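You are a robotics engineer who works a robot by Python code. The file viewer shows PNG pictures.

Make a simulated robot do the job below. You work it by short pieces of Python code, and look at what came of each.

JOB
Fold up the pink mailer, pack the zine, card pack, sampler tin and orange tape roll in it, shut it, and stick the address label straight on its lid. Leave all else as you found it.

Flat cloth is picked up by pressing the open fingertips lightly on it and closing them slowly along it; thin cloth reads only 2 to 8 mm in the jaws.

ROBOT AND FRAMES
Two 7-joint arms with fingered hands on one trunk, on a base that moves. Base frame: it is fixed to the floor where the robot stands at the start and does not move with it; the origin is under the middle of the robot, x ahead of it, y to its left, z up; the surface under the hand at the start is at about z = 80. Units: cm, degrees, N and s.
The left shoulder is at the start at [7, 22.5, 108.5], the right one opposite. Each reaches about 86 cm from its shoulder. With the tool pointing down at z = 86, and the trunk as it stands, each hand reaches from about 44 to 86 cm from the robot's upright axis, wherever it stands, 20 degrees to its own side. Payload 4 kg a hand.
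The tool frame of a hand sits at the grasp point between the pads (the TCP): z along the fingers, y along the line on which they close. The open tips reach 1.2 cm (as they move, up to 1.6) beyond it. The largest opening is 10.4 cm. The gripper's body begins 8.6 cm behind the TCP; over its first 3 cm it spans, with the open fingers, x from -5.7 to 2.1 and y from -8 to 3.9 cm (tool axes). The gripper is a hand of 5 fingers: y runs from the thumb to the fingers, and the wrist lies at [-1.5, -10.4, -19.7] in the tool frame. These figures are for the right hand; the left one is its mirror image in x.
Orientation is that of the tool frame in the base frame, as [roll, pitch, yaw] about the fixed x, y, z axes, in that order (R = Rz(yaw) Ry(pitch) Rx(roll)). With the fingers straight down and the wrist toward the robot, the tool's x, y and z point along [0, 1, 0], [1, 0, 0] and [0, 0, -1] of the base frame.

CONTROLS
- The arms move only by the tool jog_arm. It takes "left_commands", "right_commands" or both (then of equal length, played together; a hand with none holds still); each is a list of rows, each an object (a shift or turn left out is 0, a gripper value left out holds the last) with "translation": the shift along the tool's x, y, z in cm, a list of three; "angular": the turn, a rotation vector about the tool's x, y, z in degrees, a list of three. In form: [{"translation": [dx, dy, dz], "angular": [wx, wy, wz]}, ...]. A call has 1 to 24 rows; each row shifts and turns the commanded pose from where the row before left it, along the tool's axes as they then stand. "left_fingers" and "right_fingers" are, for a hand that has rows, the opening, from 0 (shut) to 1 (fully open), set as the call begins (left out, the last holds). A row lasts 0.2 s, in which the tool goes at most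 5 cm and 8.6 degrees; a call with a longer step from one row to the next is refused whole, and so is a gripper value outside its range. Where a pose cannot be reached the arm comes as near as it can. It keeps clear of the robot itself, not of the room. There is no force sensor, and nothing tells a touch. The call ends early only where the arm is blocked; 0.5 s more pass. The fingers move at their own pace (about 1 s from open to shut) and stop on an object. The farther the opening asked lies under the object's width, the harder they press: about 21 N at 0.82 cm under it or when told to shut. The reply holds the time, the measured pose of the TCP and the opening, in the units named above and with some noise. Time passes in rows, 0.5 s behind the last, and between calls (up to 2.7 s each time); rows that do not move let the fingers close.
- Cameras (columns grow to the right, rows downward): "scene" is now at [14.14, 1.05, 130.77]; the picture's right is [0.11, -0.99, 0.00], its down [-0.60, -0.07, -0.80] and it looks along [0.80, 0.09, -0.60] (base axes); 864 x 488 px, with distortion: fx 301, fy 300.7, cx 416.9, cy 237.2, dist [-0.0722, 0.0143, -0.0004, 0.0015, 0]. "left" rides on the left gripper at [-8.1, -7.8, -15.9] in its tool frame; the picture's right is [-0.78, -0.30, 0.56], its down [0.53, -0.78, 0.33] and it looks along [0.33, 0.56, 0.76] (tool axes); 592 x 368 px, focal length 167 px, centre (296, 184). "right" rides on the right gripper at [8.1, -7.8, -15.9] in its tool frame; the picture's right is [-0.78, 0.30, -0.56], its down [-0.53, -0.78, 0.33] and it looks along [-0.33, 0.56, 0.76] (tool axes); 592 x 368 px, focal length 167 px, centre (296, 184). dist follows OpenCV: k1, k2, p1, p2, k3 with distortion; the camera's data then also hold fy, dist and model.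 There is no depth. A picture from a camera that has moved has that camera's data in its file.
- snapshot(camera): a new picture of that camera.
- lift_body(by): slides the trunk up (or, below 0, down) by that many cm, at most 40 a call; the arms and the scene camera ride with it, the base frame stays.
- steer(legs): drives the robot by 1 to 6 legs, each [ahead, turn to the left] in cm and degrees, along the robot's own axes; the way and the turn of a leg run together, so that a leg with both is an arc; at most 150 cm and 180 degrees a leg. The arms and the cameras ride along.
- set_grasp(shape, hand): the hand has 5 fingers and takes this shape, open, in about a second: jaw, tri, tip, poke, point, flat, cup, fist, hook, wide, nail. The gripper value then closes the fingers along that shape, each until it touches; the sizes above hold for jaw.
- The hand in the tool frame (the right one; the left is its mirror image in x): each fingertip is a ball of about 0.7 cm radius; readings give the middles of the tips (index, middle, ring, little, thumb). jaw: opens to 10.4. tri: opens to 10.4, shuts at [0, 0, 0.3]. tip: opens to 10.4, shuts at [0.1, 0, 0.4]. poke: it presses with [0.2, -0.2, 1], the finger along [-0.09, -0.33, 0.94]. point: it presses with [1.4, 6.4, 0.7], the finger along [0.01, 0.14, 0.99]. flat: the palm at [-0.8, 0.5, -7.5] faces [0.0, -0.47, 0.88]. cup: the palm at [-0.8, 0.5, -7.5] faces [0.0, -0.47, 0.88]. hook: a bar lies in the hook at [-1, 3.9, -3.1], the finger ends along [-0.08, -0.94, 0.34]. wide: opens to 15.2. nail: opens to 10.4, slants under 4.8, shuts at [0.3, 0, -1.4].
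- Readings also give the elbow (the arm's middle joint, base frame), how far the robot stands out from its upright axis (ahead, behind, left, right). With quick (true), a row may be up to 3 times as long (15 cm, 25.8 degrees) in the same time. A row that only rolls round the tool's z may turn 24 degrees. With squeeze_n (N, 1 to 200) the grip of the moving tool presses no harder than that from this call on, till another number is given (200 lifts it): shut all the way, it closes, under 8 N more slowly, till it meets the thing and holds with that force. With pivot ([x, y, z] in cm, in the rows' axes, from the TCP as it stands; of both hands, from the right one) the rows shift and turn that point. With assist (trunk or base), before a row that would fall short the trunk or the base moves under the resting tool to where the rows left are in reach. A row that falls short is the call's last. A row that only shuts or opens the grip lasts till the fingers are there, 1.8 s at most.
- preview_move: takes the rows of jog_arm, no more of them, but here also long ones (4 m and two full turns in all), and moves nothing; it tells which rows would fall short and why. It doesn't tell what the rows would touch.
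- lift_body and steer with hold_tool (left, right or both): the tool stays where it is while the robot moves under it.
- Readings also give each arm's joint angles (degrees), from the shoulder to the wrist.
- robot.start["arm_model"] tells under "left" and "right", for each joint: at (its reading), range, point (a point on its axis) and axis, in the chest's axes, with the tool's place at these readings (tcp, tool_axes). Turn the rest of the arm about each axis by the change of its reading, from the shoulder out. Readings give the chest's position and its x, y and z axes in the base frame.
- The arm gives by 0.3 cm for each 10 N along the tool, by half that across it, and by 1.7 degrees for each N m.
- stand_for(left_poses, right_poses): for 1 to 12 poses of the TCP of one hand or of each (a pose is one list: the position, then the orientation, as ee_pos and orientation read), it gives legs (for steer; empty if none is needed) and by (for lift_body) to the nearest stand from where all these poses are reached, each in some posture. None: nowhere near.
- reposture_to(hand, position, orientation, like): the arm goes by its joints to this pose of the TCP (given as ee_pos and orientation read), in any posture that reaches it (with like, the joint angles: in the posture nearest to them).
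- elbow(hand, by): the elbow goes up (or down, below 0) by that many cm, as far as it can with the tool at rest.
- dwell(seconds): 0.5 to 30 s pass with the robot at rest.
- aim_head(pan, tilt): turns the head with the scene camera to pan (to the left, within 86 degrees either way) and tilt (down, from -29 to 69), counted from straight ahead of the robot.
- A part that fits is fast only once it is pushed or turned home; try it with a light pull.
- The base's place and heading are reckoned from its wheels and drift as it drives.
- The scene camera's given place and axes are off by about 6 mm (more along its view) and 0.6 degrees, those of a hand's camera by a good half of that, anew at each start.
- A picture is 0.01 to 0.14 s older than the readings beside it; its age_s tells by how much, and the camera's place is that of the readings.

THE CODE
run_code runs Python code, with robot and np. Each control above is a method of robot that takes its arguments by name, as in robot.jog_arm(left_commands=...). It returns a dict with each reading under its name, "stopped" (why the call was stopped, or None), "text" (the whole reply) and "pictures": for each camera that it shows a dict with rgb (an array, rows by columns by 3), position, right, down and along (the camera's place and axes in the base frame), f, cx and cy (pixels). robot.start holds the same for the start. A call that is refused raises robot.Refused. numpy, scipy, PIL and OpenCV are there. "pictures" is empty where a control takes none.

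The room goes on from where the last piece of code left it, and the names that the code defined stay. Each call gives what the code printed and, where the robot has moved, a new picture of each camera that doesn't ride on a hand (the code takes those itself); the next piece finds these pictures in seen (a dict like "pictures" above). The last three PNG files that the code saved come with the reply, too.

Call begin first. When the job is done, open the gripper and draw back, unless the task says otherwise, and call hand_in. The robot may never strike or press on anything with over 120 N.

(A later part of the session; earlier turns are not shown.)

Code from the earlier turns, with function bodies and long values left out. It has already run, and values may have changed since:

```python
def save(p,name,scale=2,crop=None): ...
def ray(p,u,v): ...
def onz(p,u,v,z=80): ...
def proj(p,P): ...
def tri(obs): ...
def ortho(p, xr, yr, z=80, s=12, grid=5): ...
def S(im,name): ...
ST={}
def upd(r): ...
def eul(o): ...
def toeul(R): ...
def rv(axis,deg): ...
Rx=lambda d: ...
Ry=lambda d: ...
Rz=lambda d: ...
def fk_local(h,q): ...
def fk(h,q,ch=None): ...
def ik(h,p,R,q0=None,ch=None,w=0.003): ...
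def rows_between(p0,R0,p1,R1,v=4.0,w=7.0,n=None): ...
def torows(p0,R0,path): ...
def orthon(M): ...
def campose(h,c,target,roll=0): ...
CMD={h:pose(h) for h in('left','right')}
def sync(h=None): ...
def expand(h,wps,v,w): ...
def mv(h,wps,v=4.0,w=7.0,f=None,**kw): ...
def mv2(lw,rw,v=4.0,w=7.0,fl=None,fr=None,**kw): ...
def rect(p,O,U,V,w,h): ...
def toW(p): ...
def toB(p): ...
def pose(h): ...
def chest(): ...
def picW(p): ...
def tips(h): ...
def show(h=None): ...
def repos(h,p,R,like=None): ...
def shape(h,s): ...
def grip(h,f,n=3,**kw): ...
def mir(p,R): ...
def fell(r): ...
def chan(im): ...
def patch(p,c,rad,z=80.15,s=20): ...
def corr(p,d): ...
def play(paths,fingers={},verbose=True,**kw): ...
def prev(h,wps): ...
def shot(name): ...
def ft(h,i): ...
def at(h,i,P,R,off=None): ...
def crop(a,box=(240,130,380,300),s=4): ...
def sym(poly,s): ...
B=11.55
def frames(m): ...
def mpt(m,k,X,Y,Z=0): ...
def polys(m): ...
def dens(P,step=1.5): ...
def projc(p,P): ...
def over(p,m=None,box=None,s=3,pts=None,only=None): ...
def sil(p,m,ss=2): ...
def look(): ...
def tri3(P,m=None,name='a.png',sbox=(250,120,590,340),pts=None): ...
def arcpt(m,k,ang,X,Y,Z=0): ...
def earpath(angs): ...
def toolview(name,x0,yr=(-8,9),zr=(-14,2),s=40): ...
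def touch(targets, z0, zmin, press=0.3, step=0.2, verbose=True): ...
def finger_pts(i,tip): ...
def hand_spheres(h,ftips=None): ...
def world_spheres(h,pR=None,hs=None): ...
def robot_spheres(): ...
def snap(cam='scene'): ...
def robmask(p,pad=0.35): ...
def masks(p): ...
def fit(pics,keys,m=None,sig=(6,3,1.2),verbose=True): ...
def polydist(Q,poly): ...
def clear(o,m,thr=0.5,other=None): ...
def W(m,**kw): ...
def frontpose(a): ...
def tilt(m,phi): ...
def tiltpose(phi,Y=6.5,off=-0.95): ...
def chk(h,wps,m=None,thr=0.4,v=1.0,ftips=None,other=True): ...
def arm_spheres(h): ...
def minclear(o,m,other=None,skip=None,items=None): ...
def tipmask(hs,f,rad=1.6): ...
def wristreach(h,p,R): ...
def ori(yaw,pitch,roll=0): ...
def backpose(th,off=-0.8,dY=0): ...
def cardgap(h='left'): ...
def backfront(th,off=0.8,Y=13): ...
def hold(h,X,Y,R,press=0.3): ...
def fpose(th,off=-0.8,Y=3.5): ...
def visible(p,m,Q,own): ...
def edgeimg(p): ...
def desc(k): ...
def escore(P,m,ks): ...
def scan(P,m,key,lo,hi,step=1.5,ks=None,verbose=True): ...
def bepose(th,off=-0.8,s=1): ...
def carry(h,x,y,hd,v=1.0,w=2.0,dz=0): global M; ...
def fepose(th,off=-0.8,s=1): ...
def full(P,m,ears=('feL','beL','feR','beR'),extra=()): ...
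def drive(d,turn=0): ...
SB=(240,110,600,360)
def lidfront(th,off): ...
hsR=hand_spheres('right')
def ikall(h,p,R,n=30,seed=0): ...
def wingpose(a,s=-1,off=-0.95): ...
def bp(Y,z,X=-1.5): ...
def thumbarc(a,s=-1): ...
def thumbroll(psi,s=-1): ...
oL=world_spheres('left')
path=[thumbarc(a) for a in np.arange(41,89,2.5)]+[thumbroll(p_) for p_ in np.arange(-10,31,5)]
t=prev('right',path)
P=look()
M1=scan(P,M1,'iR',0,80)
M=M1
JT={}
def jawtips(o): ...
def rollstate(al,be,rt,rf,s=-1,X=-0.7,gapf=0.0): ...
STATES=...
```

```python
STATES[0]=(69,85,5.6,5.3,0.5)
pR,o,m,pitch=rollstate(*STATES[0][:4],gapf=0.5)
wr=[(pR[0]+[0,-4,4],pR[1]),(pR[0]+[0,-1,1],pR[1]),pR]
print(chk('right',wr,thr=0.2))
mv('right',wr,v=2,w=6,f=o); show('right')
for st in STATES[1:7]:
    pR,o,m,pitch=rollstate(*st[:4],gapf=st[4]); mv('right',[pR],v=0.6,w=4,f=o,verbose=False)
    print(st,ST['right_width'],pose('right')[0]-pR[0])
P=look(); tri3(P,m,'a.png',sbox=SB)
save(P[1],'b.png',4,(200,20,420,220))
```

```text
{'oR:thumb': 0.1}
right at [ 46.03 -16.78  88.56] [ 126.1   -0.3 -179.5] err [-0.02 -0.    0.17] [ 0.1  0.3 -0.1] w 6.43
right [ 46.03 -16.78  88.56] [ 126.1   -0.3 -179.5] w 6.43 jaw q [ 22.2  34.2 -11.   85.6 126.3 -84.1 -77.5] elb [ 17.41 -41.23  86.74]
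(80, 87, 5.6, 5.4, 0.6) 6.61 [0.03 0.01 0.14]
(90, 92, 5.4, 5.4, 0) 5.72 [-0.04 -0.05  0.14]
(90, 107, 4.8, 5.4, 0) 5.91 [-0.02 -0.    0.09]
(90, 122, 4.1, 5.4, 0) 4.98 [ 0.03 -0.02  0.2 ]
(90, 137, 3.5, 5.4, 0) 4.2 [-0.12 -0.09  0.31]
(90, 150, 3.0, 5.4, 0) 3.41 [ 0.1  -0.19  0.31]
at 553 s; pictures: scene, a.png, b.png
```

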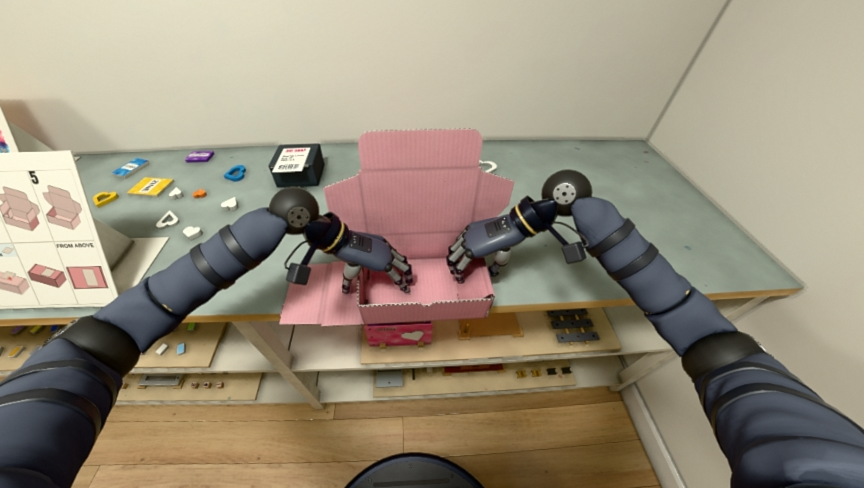

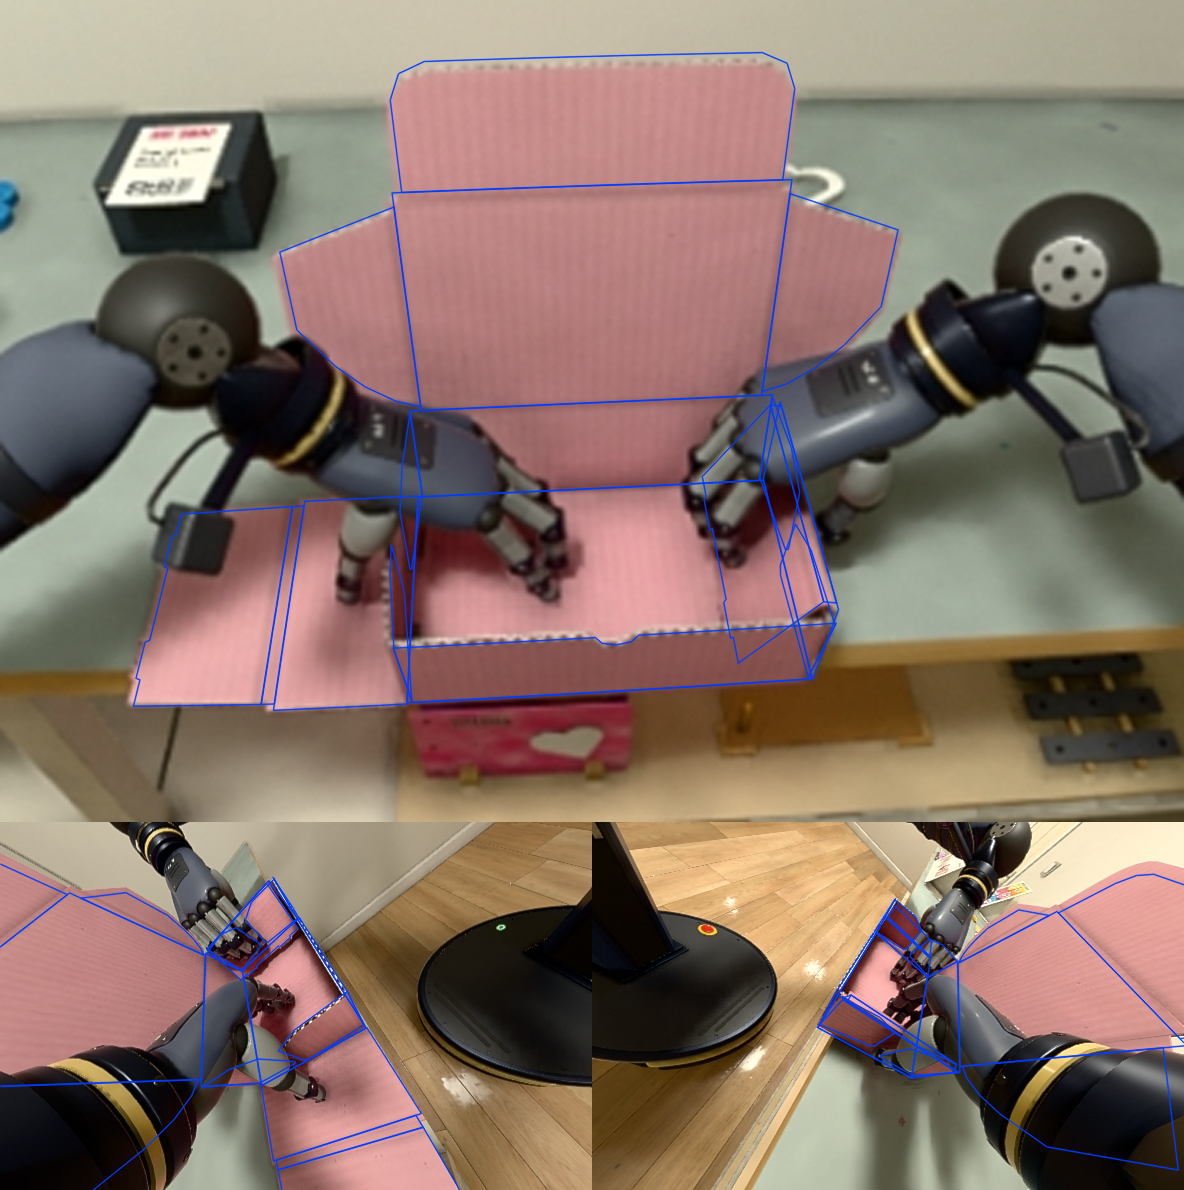

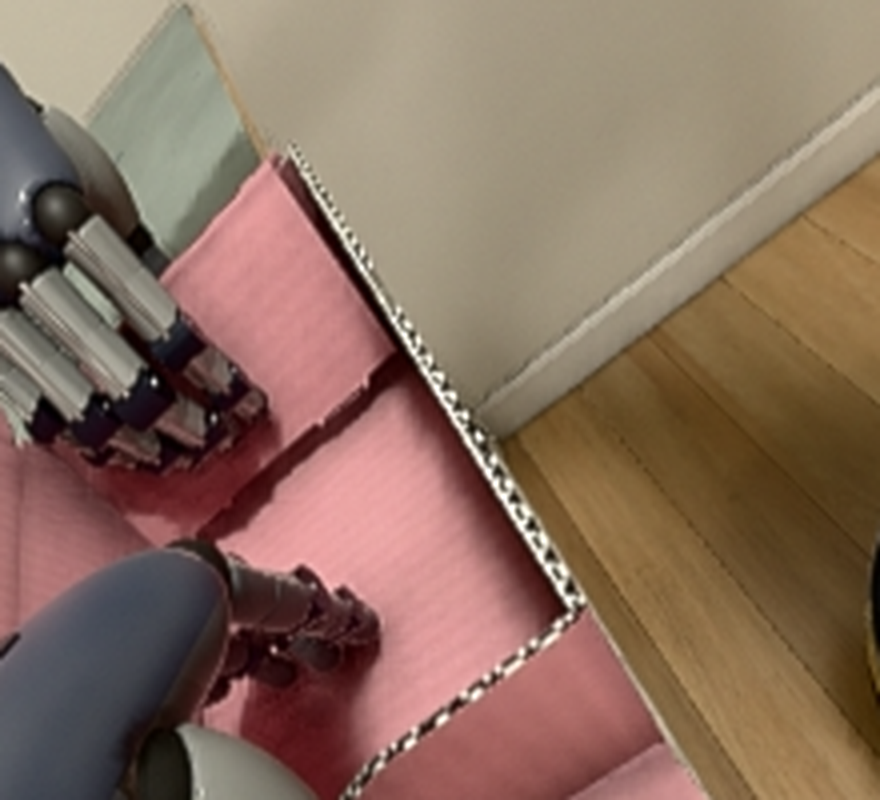

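```python
M=fit(P,['x','y','h','back'],m,sig=(3,1.2)); RM=Rz(M['h'])
for st in STATES[7:]:
    pR,o,m,pitch=rollstate(*st[:4],gapf=st[4]); mv('right',[pR],v=0.4,w=4,f=o,verbose=False)
    print(st,round(o,2),ST['right_width'],pose('right')[0]-pR[0])
grip('right',0.0,n=5); print(ST['right_fingertips'])
P=look(); save(P[1],'a.png',4,(200,20,420,220))
pR=CMD['right']
mv('right',[(pR[0]+[0,0,0],)]*3,f=0.35,verbose=False)
mv('right',[(pR[0]+[0,0,10],),(pR[0]+[-1,-3,14],)],v=2,verbose=False)
P=look(); M1=W(M,oR=90,sR=90,iR=90); tri3(P,M1,'b.png',sbox=SB); save(P[1],'c.png',4,(200,20,420,220))
```

```text
{'x': 46.76, 'y': -4.35, 'h': 0.95, 'back': 86.71}
(90, 161, 2.7, 5.4, 0) 0.26 3.12 [-0.05 -0.07  0.15]
(90, 171, 2.5, 5.3, 0) 0.18 2.15 [0.01 0.08 0.32]
(90, 180, 2.4, 5.2, 0) 0.1 1.92 [-0.1   0.26  0.41]
right at [ 46.19 -15.27  83.21] [-178.4   -0.1 -179. ] err [-0.05  0.25  0.42] [0.6 0.1 0. ] w 1.91
[[0.67, 1.62, 0.38], [-1.03, 1.67, 0.27], [-2.73, 1.59, -0.01], [-4.21, 1.37, -1.19], [0.1, -1.43, 0.17]]
at 567 s; pictures: scene, a.png, b.png, c.png
```

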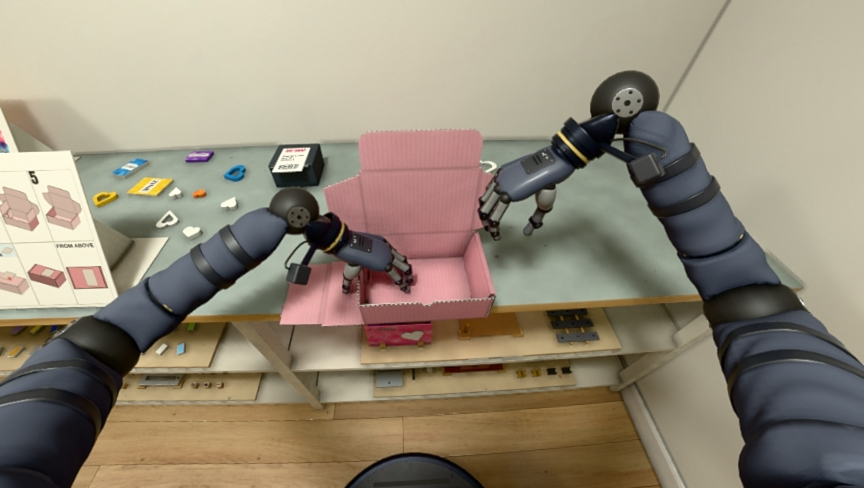

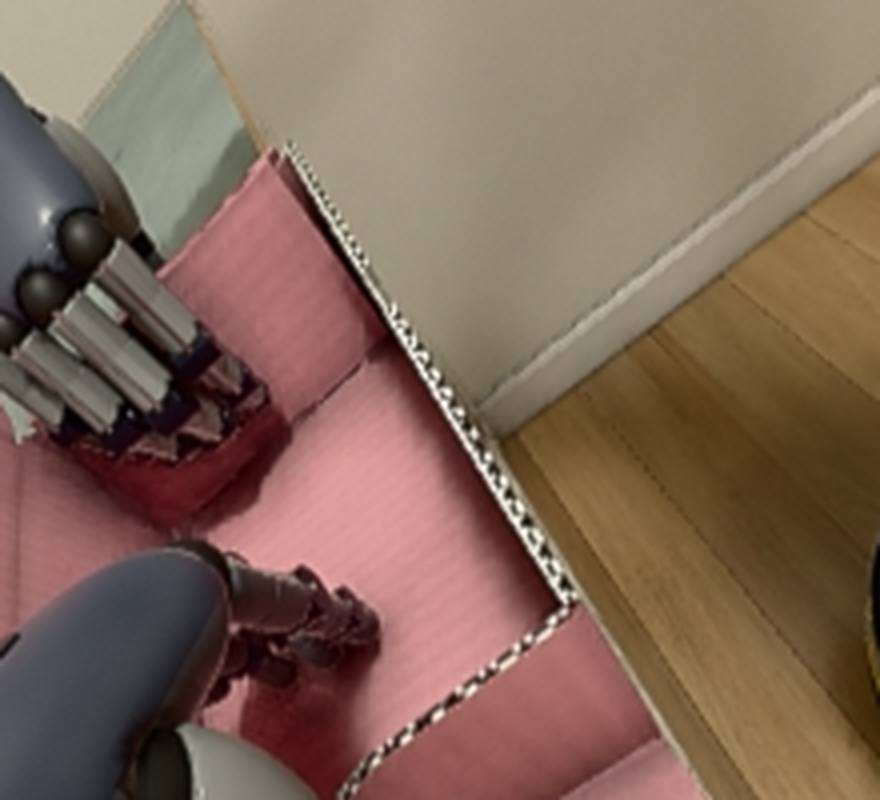

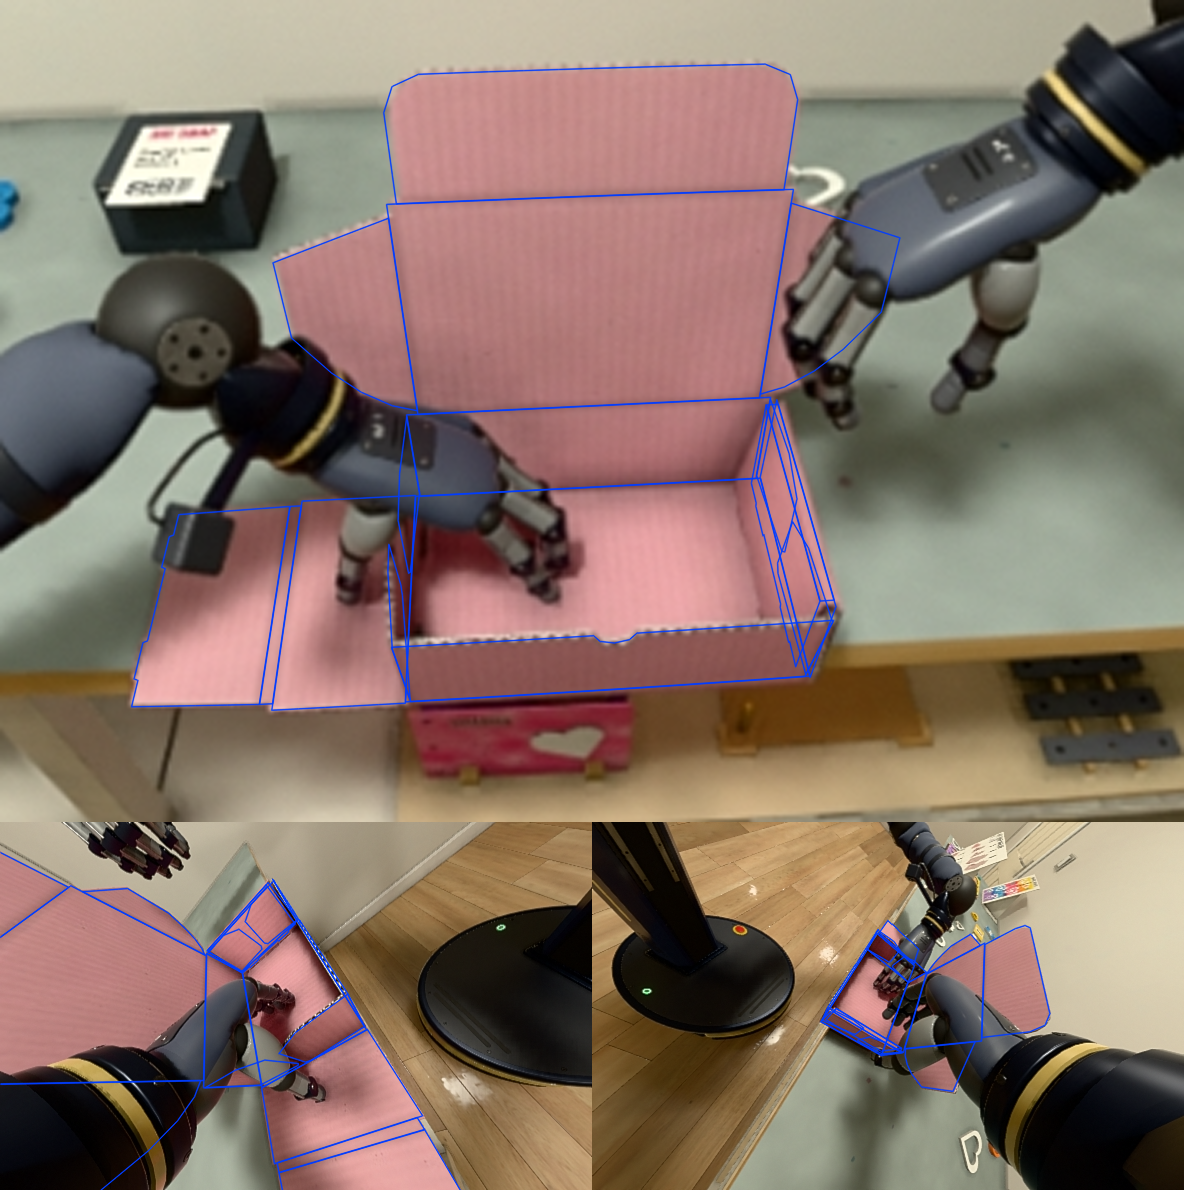

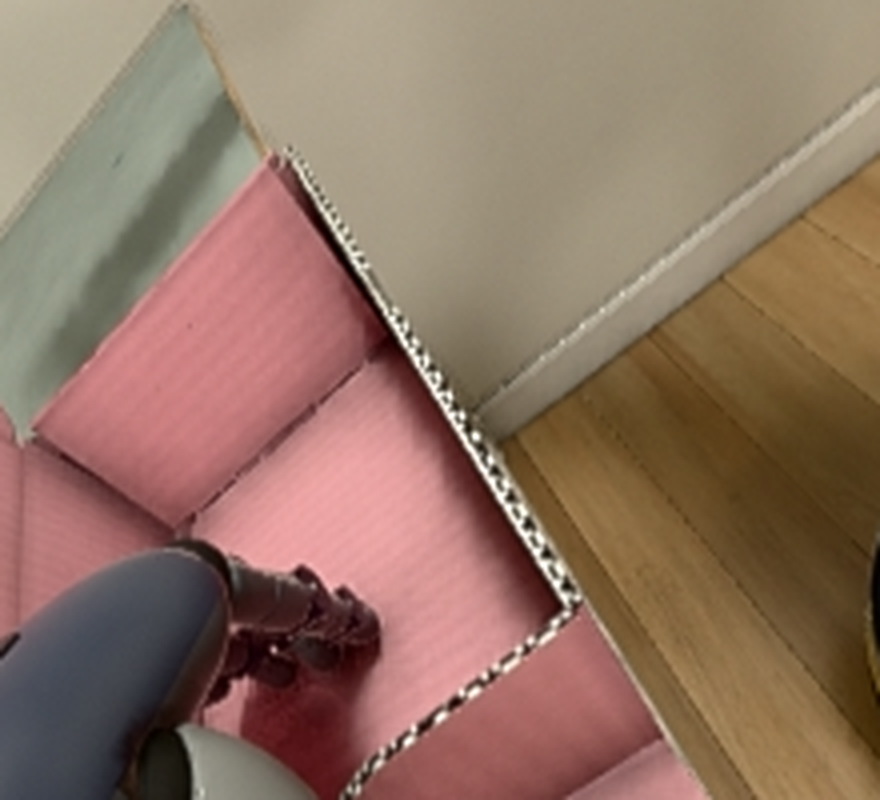

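```python
Rq=ori(90,0,0); pq=bp(-10.6,2.0,-0.7)
print(clear(world_spheres('right',(pq,Rq),hand_spheres('right',jawtips(0.25))),W(M,oR=88,sR=82,iR=84),0.8,oL))
grip('right',0.4,verbose=False)
mv('right',[(pq+[0,0,10],Rq),(pq,Rq)],v=2)
grip('right',0.0,n=6); print(ST['right_fingertips'])
T=tips('right')[4]
def rollabout(h,T,dp,s=-1):
    p,R=CMD[h]; Q=RM@Rx(-s*dp)@RM.T; return (T+Q@(p-T),Q@R)
for k in range(3):
    mv('right',[rollabout('right',T,4)],w=1.5); 
    if ST['right_width']<1.2: break
P=look(); save(P[1],'a.png',4,(200,20,420,220))
```

```text
{'beR:thumb': 0.7, 'oR:thumb': 0.2, 'iR:idx': -0.1, 'iR:mid': -0.1, 'iR:ring': 0.1, 'iR:lit': 0.6}
right at [ 46.22 -14.95  82.39] [ 179.8    0.  -179.1] err [-0.01  0.    0.24] [ 0.2  0.  -0.1] w 4.05
right at [ 46.26 -15.14  82.04] [ 179.9    0.  -179.1] err [ 0.02 -0.18 -0.11] [ 0.1  0.  -0.1] w 0.8
[[0.68, 0.8, 0.26], [-1.06, 0.74, 0.27], [-2.78, 0.95, -0.06], [-4.28, 0.86, -1.23], [-0.01, -1.12, 0.17]]
right at [ 46.22 -15.12  82.09] [ 176.    -0.2 -179. ] err [-0.01 -0.14 -0.15] [-0.   0.2  0. ] w 0.67
at 577 s; pictures: scene, a.png
```

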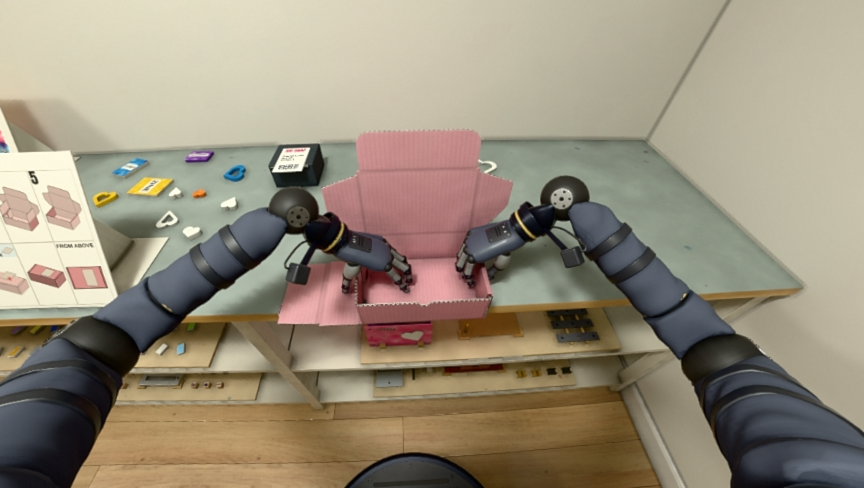

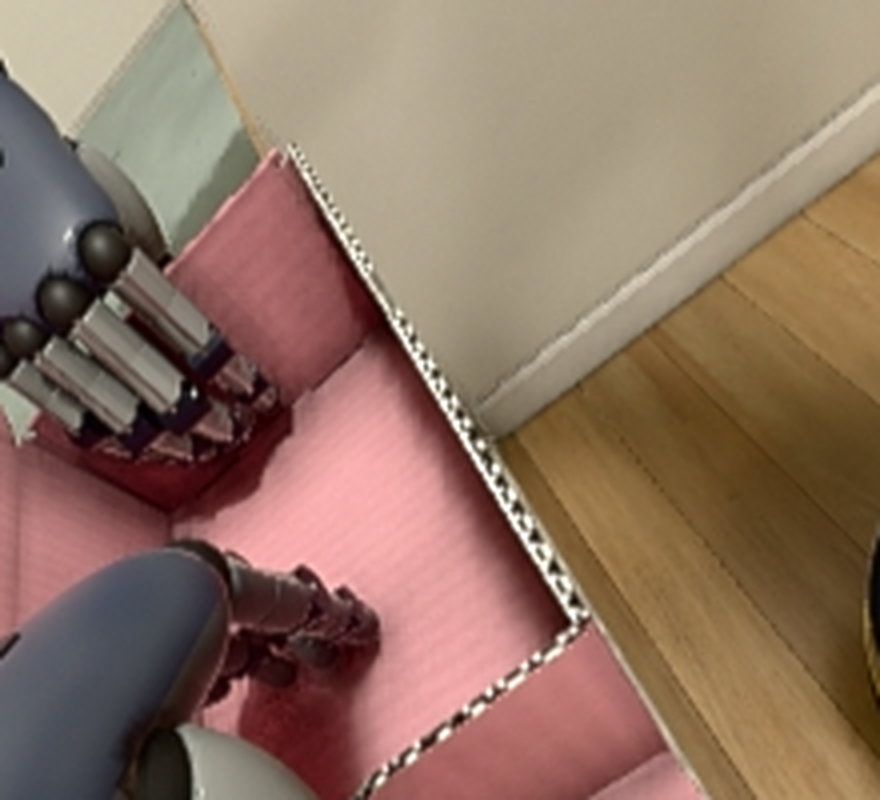

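```python
mv('right',[rollabout('right',T,-5)],w=2,verbose=False)
grip('right',0.35,verbose=False)
p=CMD['right'][0]
mv('right',[(p+[0,0,11],),(p+[-1,-5,15],)],v=2,verbose=False)
P=look(); M=fit(P,['x','y','h','back','oR'],W(M,oR=90,sR=90,iR=90),sig=(3,1.2)); tri3(P,M,'b.png',sbox=SB); save(P[1],'c.png',4,(200,20,420,220))
```

```text
{'x': 46.66, 'y': -4.06, 'h': 0.82, 'back': 87.02, 'oR': 88.58}
at 586 s; pictures: scene, b.png, c.png
```

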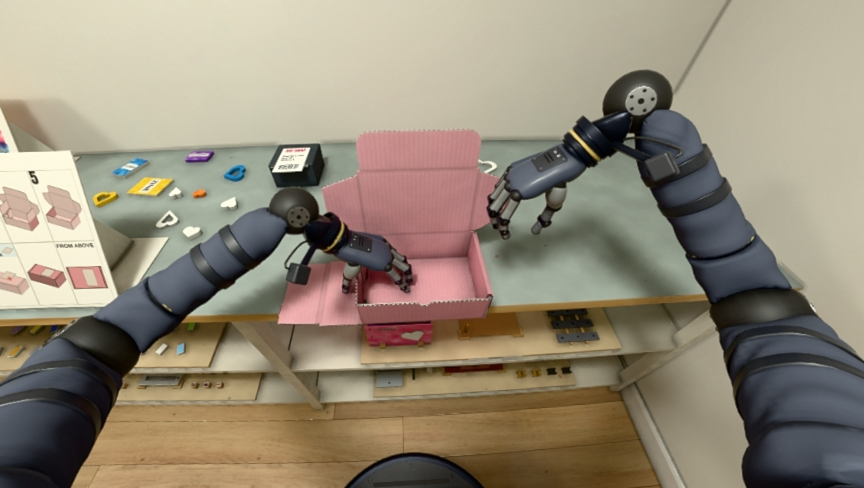

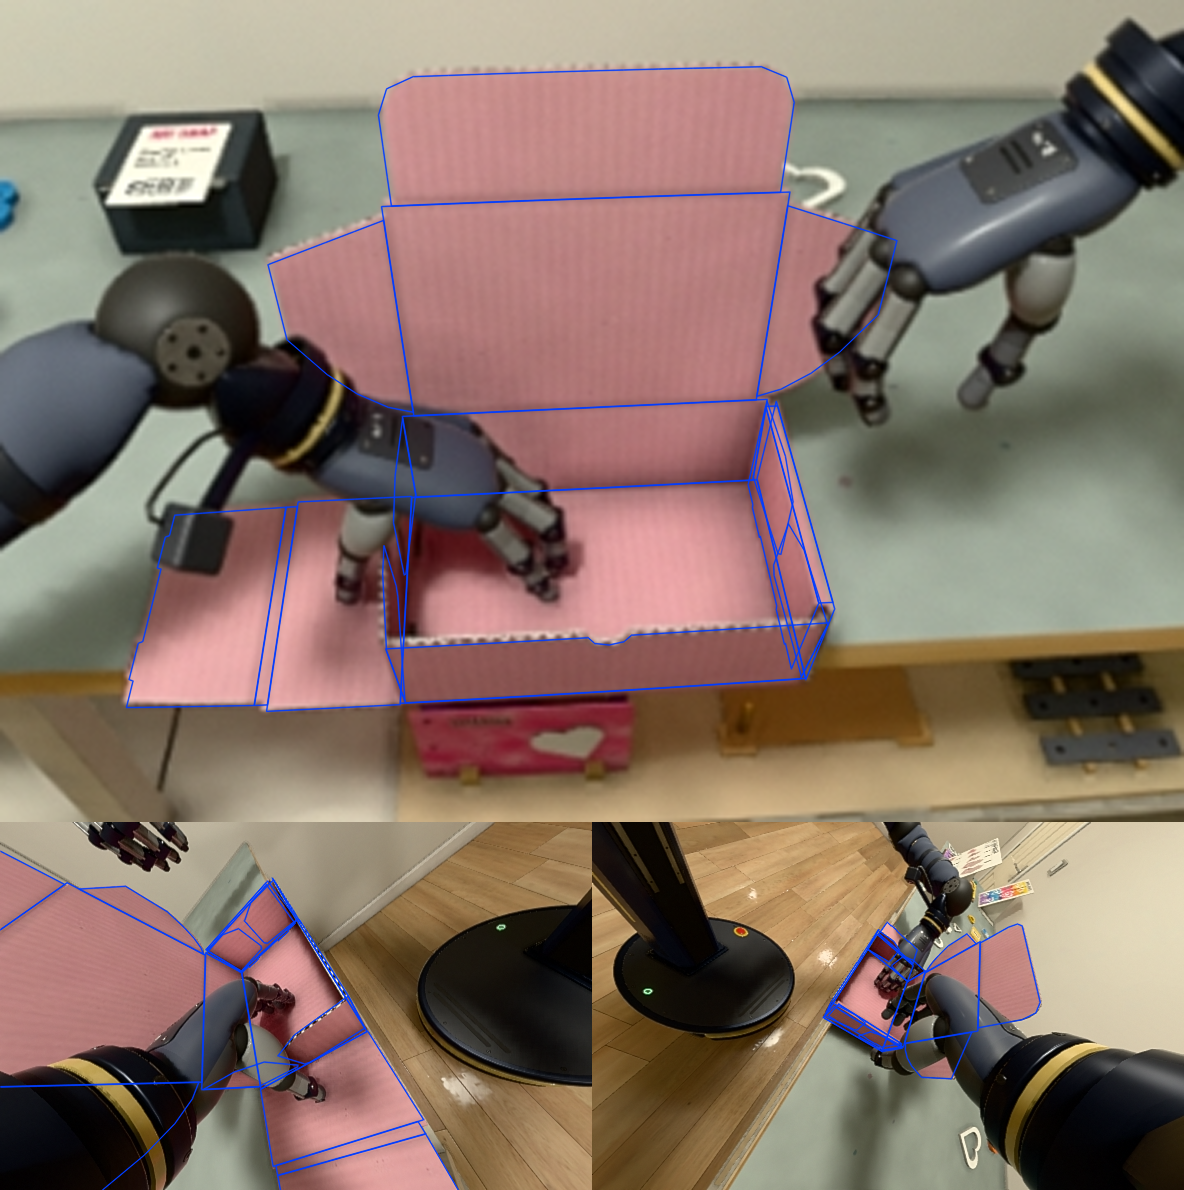

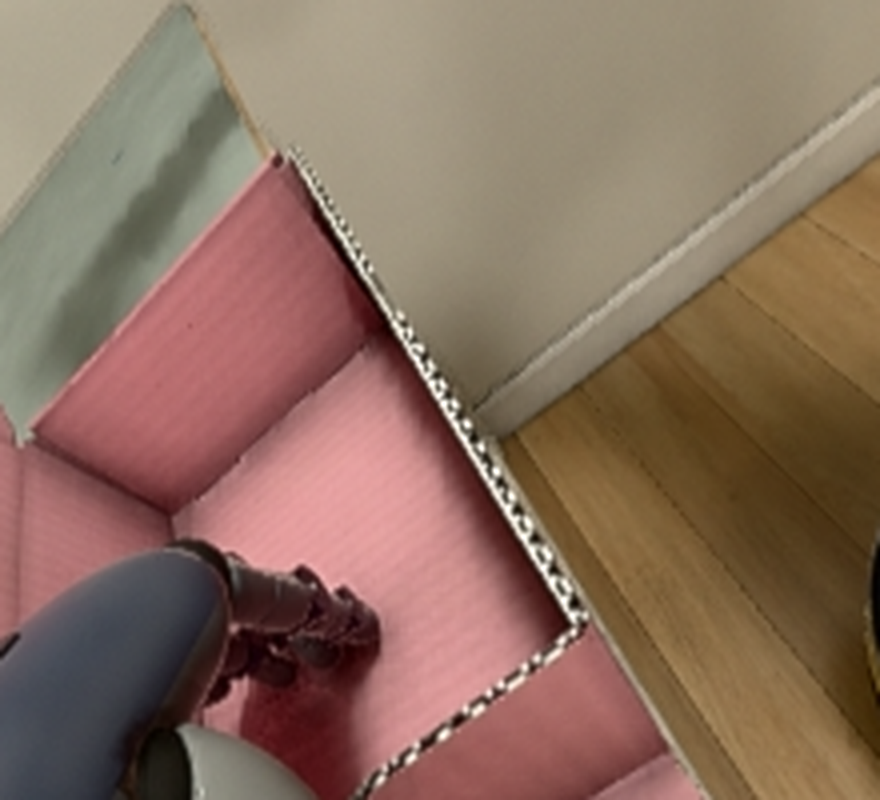

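```python
RM=Rz(M['h'])
grip('right',1.0,verbose=False)
RH=ori(90,-2,0)
print(clear(world_spheres('right',(mpt(M,'base',-0.6,-9.6,0.9),RH)),M,1.0))
mv('right',[(mpt(M,'base',-0.6,-9.6,13),RH)],verbose=False)
p=CMD['left'][0]
mv('left',[(p+[0,0,11],),(np.array([40,24,94.]),ori(-50,20,0))],v=3,verbose=False)
hold('right',-0.6,-9.6,RH,press=0.35); print(tips('right')[:,2]); oR=world_spheres('right')
shape('left','nail'); grip('left',0.42,verbose=False); hsL=hand_spheres('left'); show()
upd(robot.aim_head(pan=0,tilt=47)); SB=(250,110,610,360)
P=look(); M=full(P,M,('feL','beL')); RM=Rz(M['h']); tri3(P,M,'a.png',sbox=SB)
p=P[0]; col=ortho(p,(36,48),(28,36),80,20,0).astype(float).mean(1); g=col[:,0]-col[:,2]; XE=48-np.argmax(np.diff(g))/20; print('edge',XE)
for a in(0,7,15,25,40): print(a,clear(world_spheres('left',wingpose(a,1),hsL),W(M,oL=a),0.6,oR))
e=wingpose(-1,1); wl=[(e[0]+[-2.5,1.5,4],e[1]),(e[0]+[-2.5,1.5,0],e[1]),e]
print(chk('left',wl),prev('left',wl+[wingpose(a,1) for a in range(0,40,5)]+[thumbarc(a,1) for a in range(41,89,10)]+[thumbroll(a,1) for a in range(0,91,15)]))
```

```text
{'base:idx': -0.3, 'base:mid': -0.5, 'base:ring': -0.0, 'oR:thumb': -0.0, 'sR:thumb': -0.0, 'iR:thumb': 0.7, 'table:idx': -0.1, 'table:mid': -0.2, 'table:ring': 0.2, 'table:thumb': 0.2}
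touch {'right': ([45.63, -7.75, 81.24], 80.5, np.float64(0.17))}
[81.24 81.07 81.5  83.35 81.4 ]
left [39.8  23.88 93.95] [159.9  -0.3  40.8] w 4.4 nail q [ 26.5  99.1 -35.2 133.4 111.9 -23.1 -25.8] elb [  5.48  54.92 115.36]
right [ 46.18 -13.61  81.55] [-179.3   -0.1 -179.3] w 9.87 jaw q [ 42.8  37.6 -40.5 101.   83.  -84.8 -46.3] elb [ 24.52 -41.67  91.97]
{'x': 46.77, 'y': -3.98, 'h': 0.84, 'back': 88.73, 'lid': -3.44}
front 83.5 score 359 median 179
feL 84.5 score 150 median 102
beL 89.0 score 180 median 124
edge 41.95
0 {'iL:thumb': 0.0}
7 {'iL:thumb': 0.0}
15 {'iL:thumb': 0.0}
25 {'iL:thumb': 0.0}
40 {'iL:thumb': 0.0}
{'iL:thumb': 0.3} every row is in reach
at 610 s; pictures: scene, a.png
```

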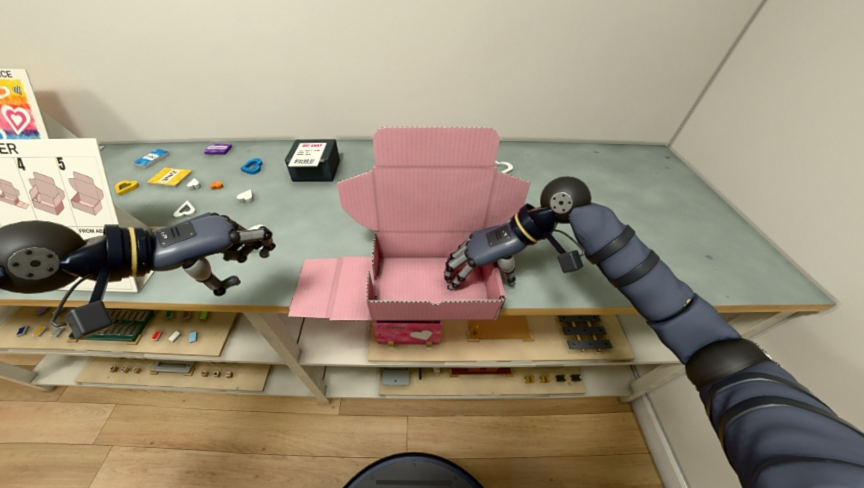

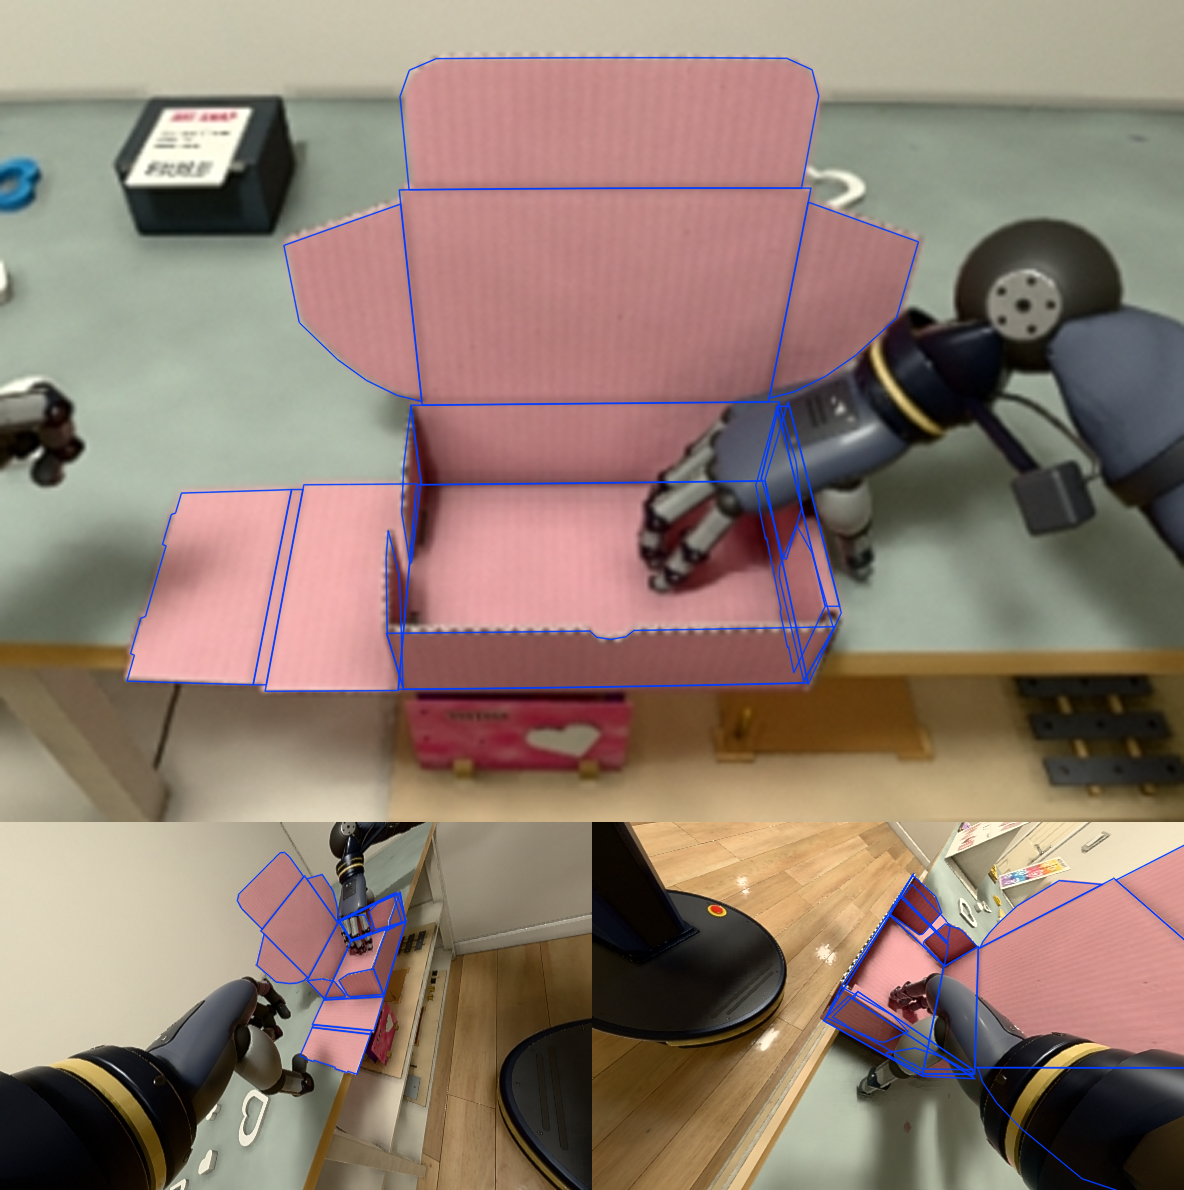

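```python
r=mv('left',wl,v=1.5); show('left')
if not r.get('bad'):
    mv('left',[wingpose(a,1) for a in np.arange(1,41,2)]); show('left'); print(cardgap())
    P=look(); M1=fit(P,['x','y','h','oL','iL'],W(M,oL=33,iL=15),sig=(3,1.2)); tri3(P,M1,'a.png',sbox=SB)
```

```text
left at [42.65 19.62 79.01] [152.   -0.1  45.8] err [-0.08  0.08 -0.01] [ 0.1 -0.1 -0. ] w 4.4
left [42.65 19.62 79.01] [152.   -0.1  45.8] w 4.4 nail q [ 23.7  77.6 -58.1 124.3  22.5  -6.6  39.1] elb [ 10.1   53.93 102.94]
left at [45.36 15.94 87.98] [161.6  -0.2   5.9] err [-0.1   0.01  0.04] [ 0.1 -0.2  0.1] w 4.38
left [45.36 15.94 87.98] [161.6  -0.2   5.9] w 4.38 nail q [ 78.4  65.  -88.9 106.2 131.7 -47.1 -65.5] elb [ 21.03  51.09 107.53]
21.0
{'x': 46.86, 'y': -3.93, 'h': 0.22, 'oL': 31.77, 'iL': 16.06}
at 618 s; pictures: scene, a.png
```

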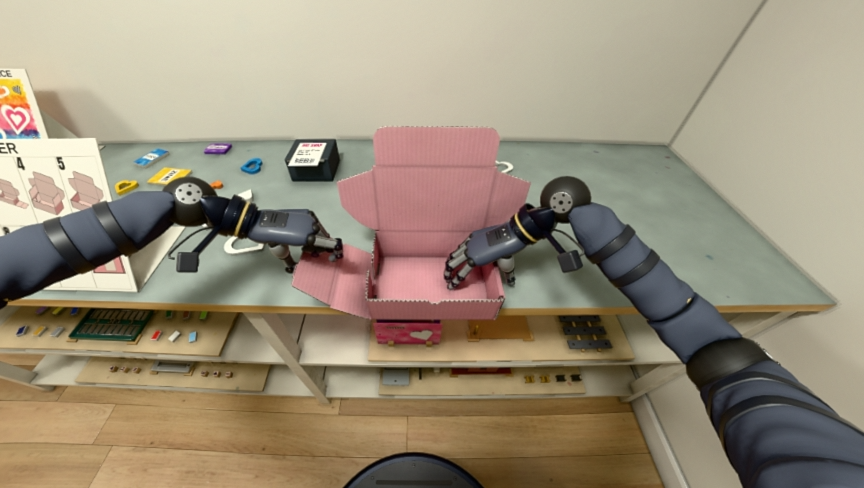

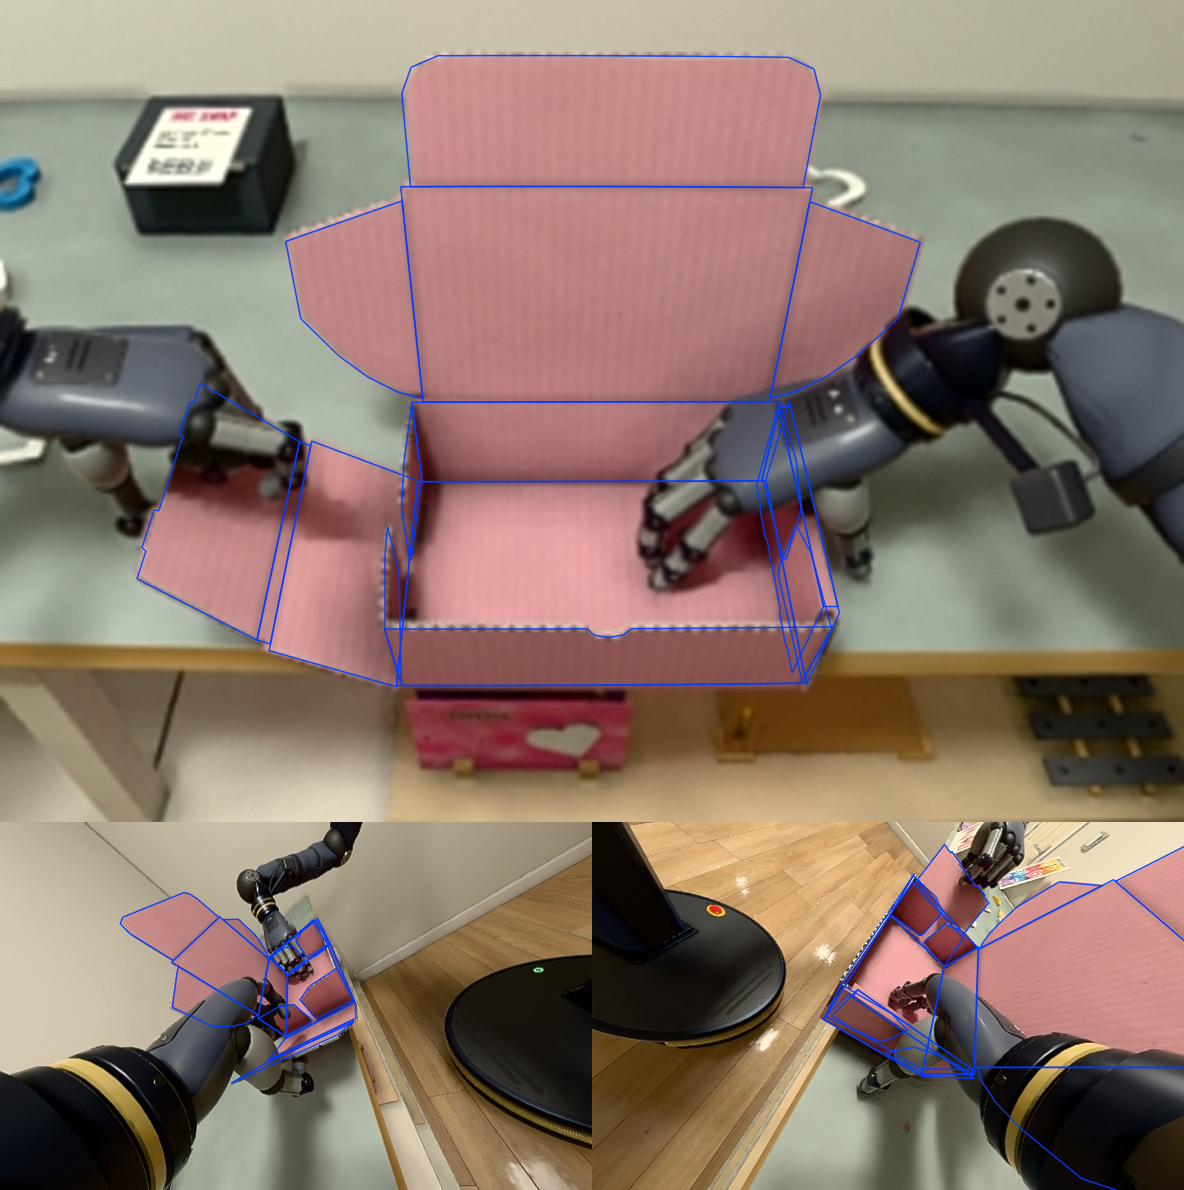

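```python
M=W(M,x=M1['x'],y=M1['y'],h=0.5); RM=Rz(M['h'])
mv('left',[thumbarc(a,1) for a in np.arange(41,89,2.5)]+[thumbroll(p_,1) for p_ in np.arange(-10,31,5)])
P=look(); M1=fit(P,['x','y','h','oL','sL','iL'],W(M,oL=88,sL=20,iL=22),sig=(3,1.2)); tri3(P,M1,'a.png',sbox=SB)
```

```text
left at [45.35  1.29 91.94] [161.9  -0.3   0.4] err [-0.15  0.12 -0.05] [ 0.2 -0.3 -0.1] w 4.35
{'x': 46.87, 'y': -3.92, 'h': -0.09, 'oL': 88.75, 'sL': 9.73, 'iL': 38.55}
at 624 s; pictures: scene, a.png
```

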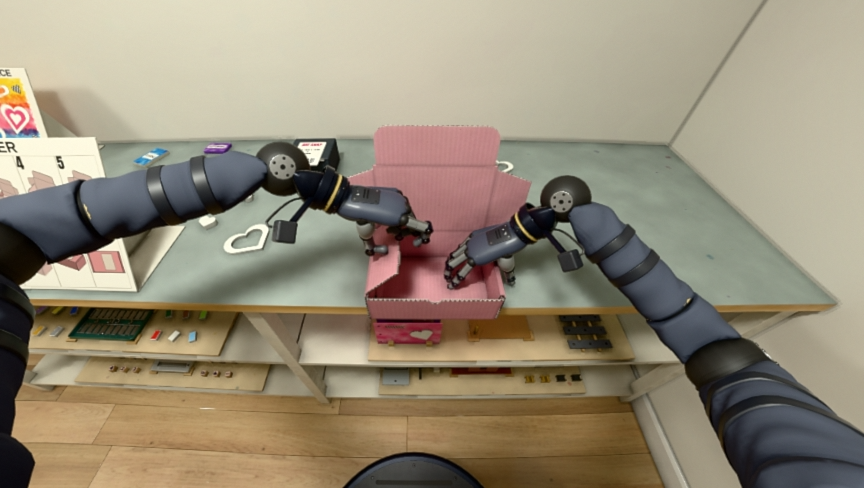

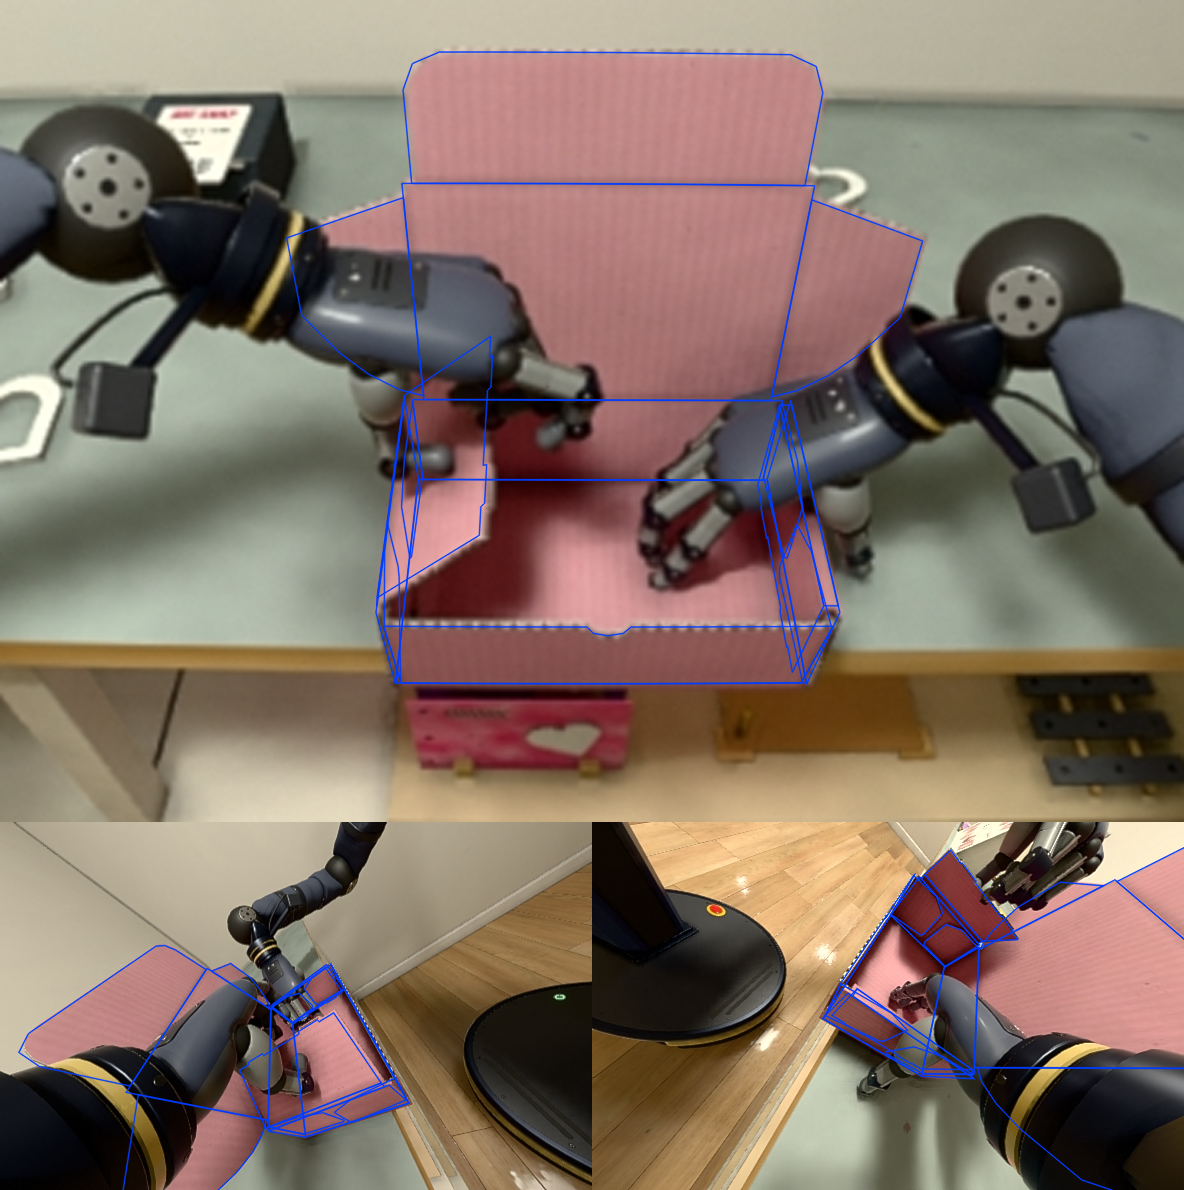

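```python
mv('left',[thumbroll(p_,1) for p_ in np.arange(35,91,5)]); upd(robot.dwell(seconds=3))
mv('left',[thumbroll(p_,1) for p_ in np.arange(80,19,-10)]+[at('left',4,bp(17,17),ori(-90,15,0)),at('left',4,bp(21,19),ori(-90,15,0))],v=1.5)
shape('left','jaw'); grip('left',0.63,verbose=False)
P=look(); M1=W(M,oL=68,sL=35,iL=50); M1=fit(P,['x','y','h','oL','iL'],M1); M1=scan(P,M1,'iL',20,80); tri3(P,M1,'b.png',sbox=SB); print(cardgap())
```

```text
left at [45.34 -1.39 87.65] [155.5  -0.2   0.5] err [-0.1   0.08  0.14] [ 0.5 -0.2  0. ] w 4.42
left at [45.21 13.85 98.47] [165.   -0.3   0.7] err [-0.09  0.1  -0.01] [ 0.  -0.3  0.2] w 4.35
{'x': 46.89, 'y': -4.0, 'h': 0.31, 'oL': 66.07, 'iL': 47.46}
iL 48.5 score 214 median 141
24.6
at 637 s; pictures: scene, b.png
```

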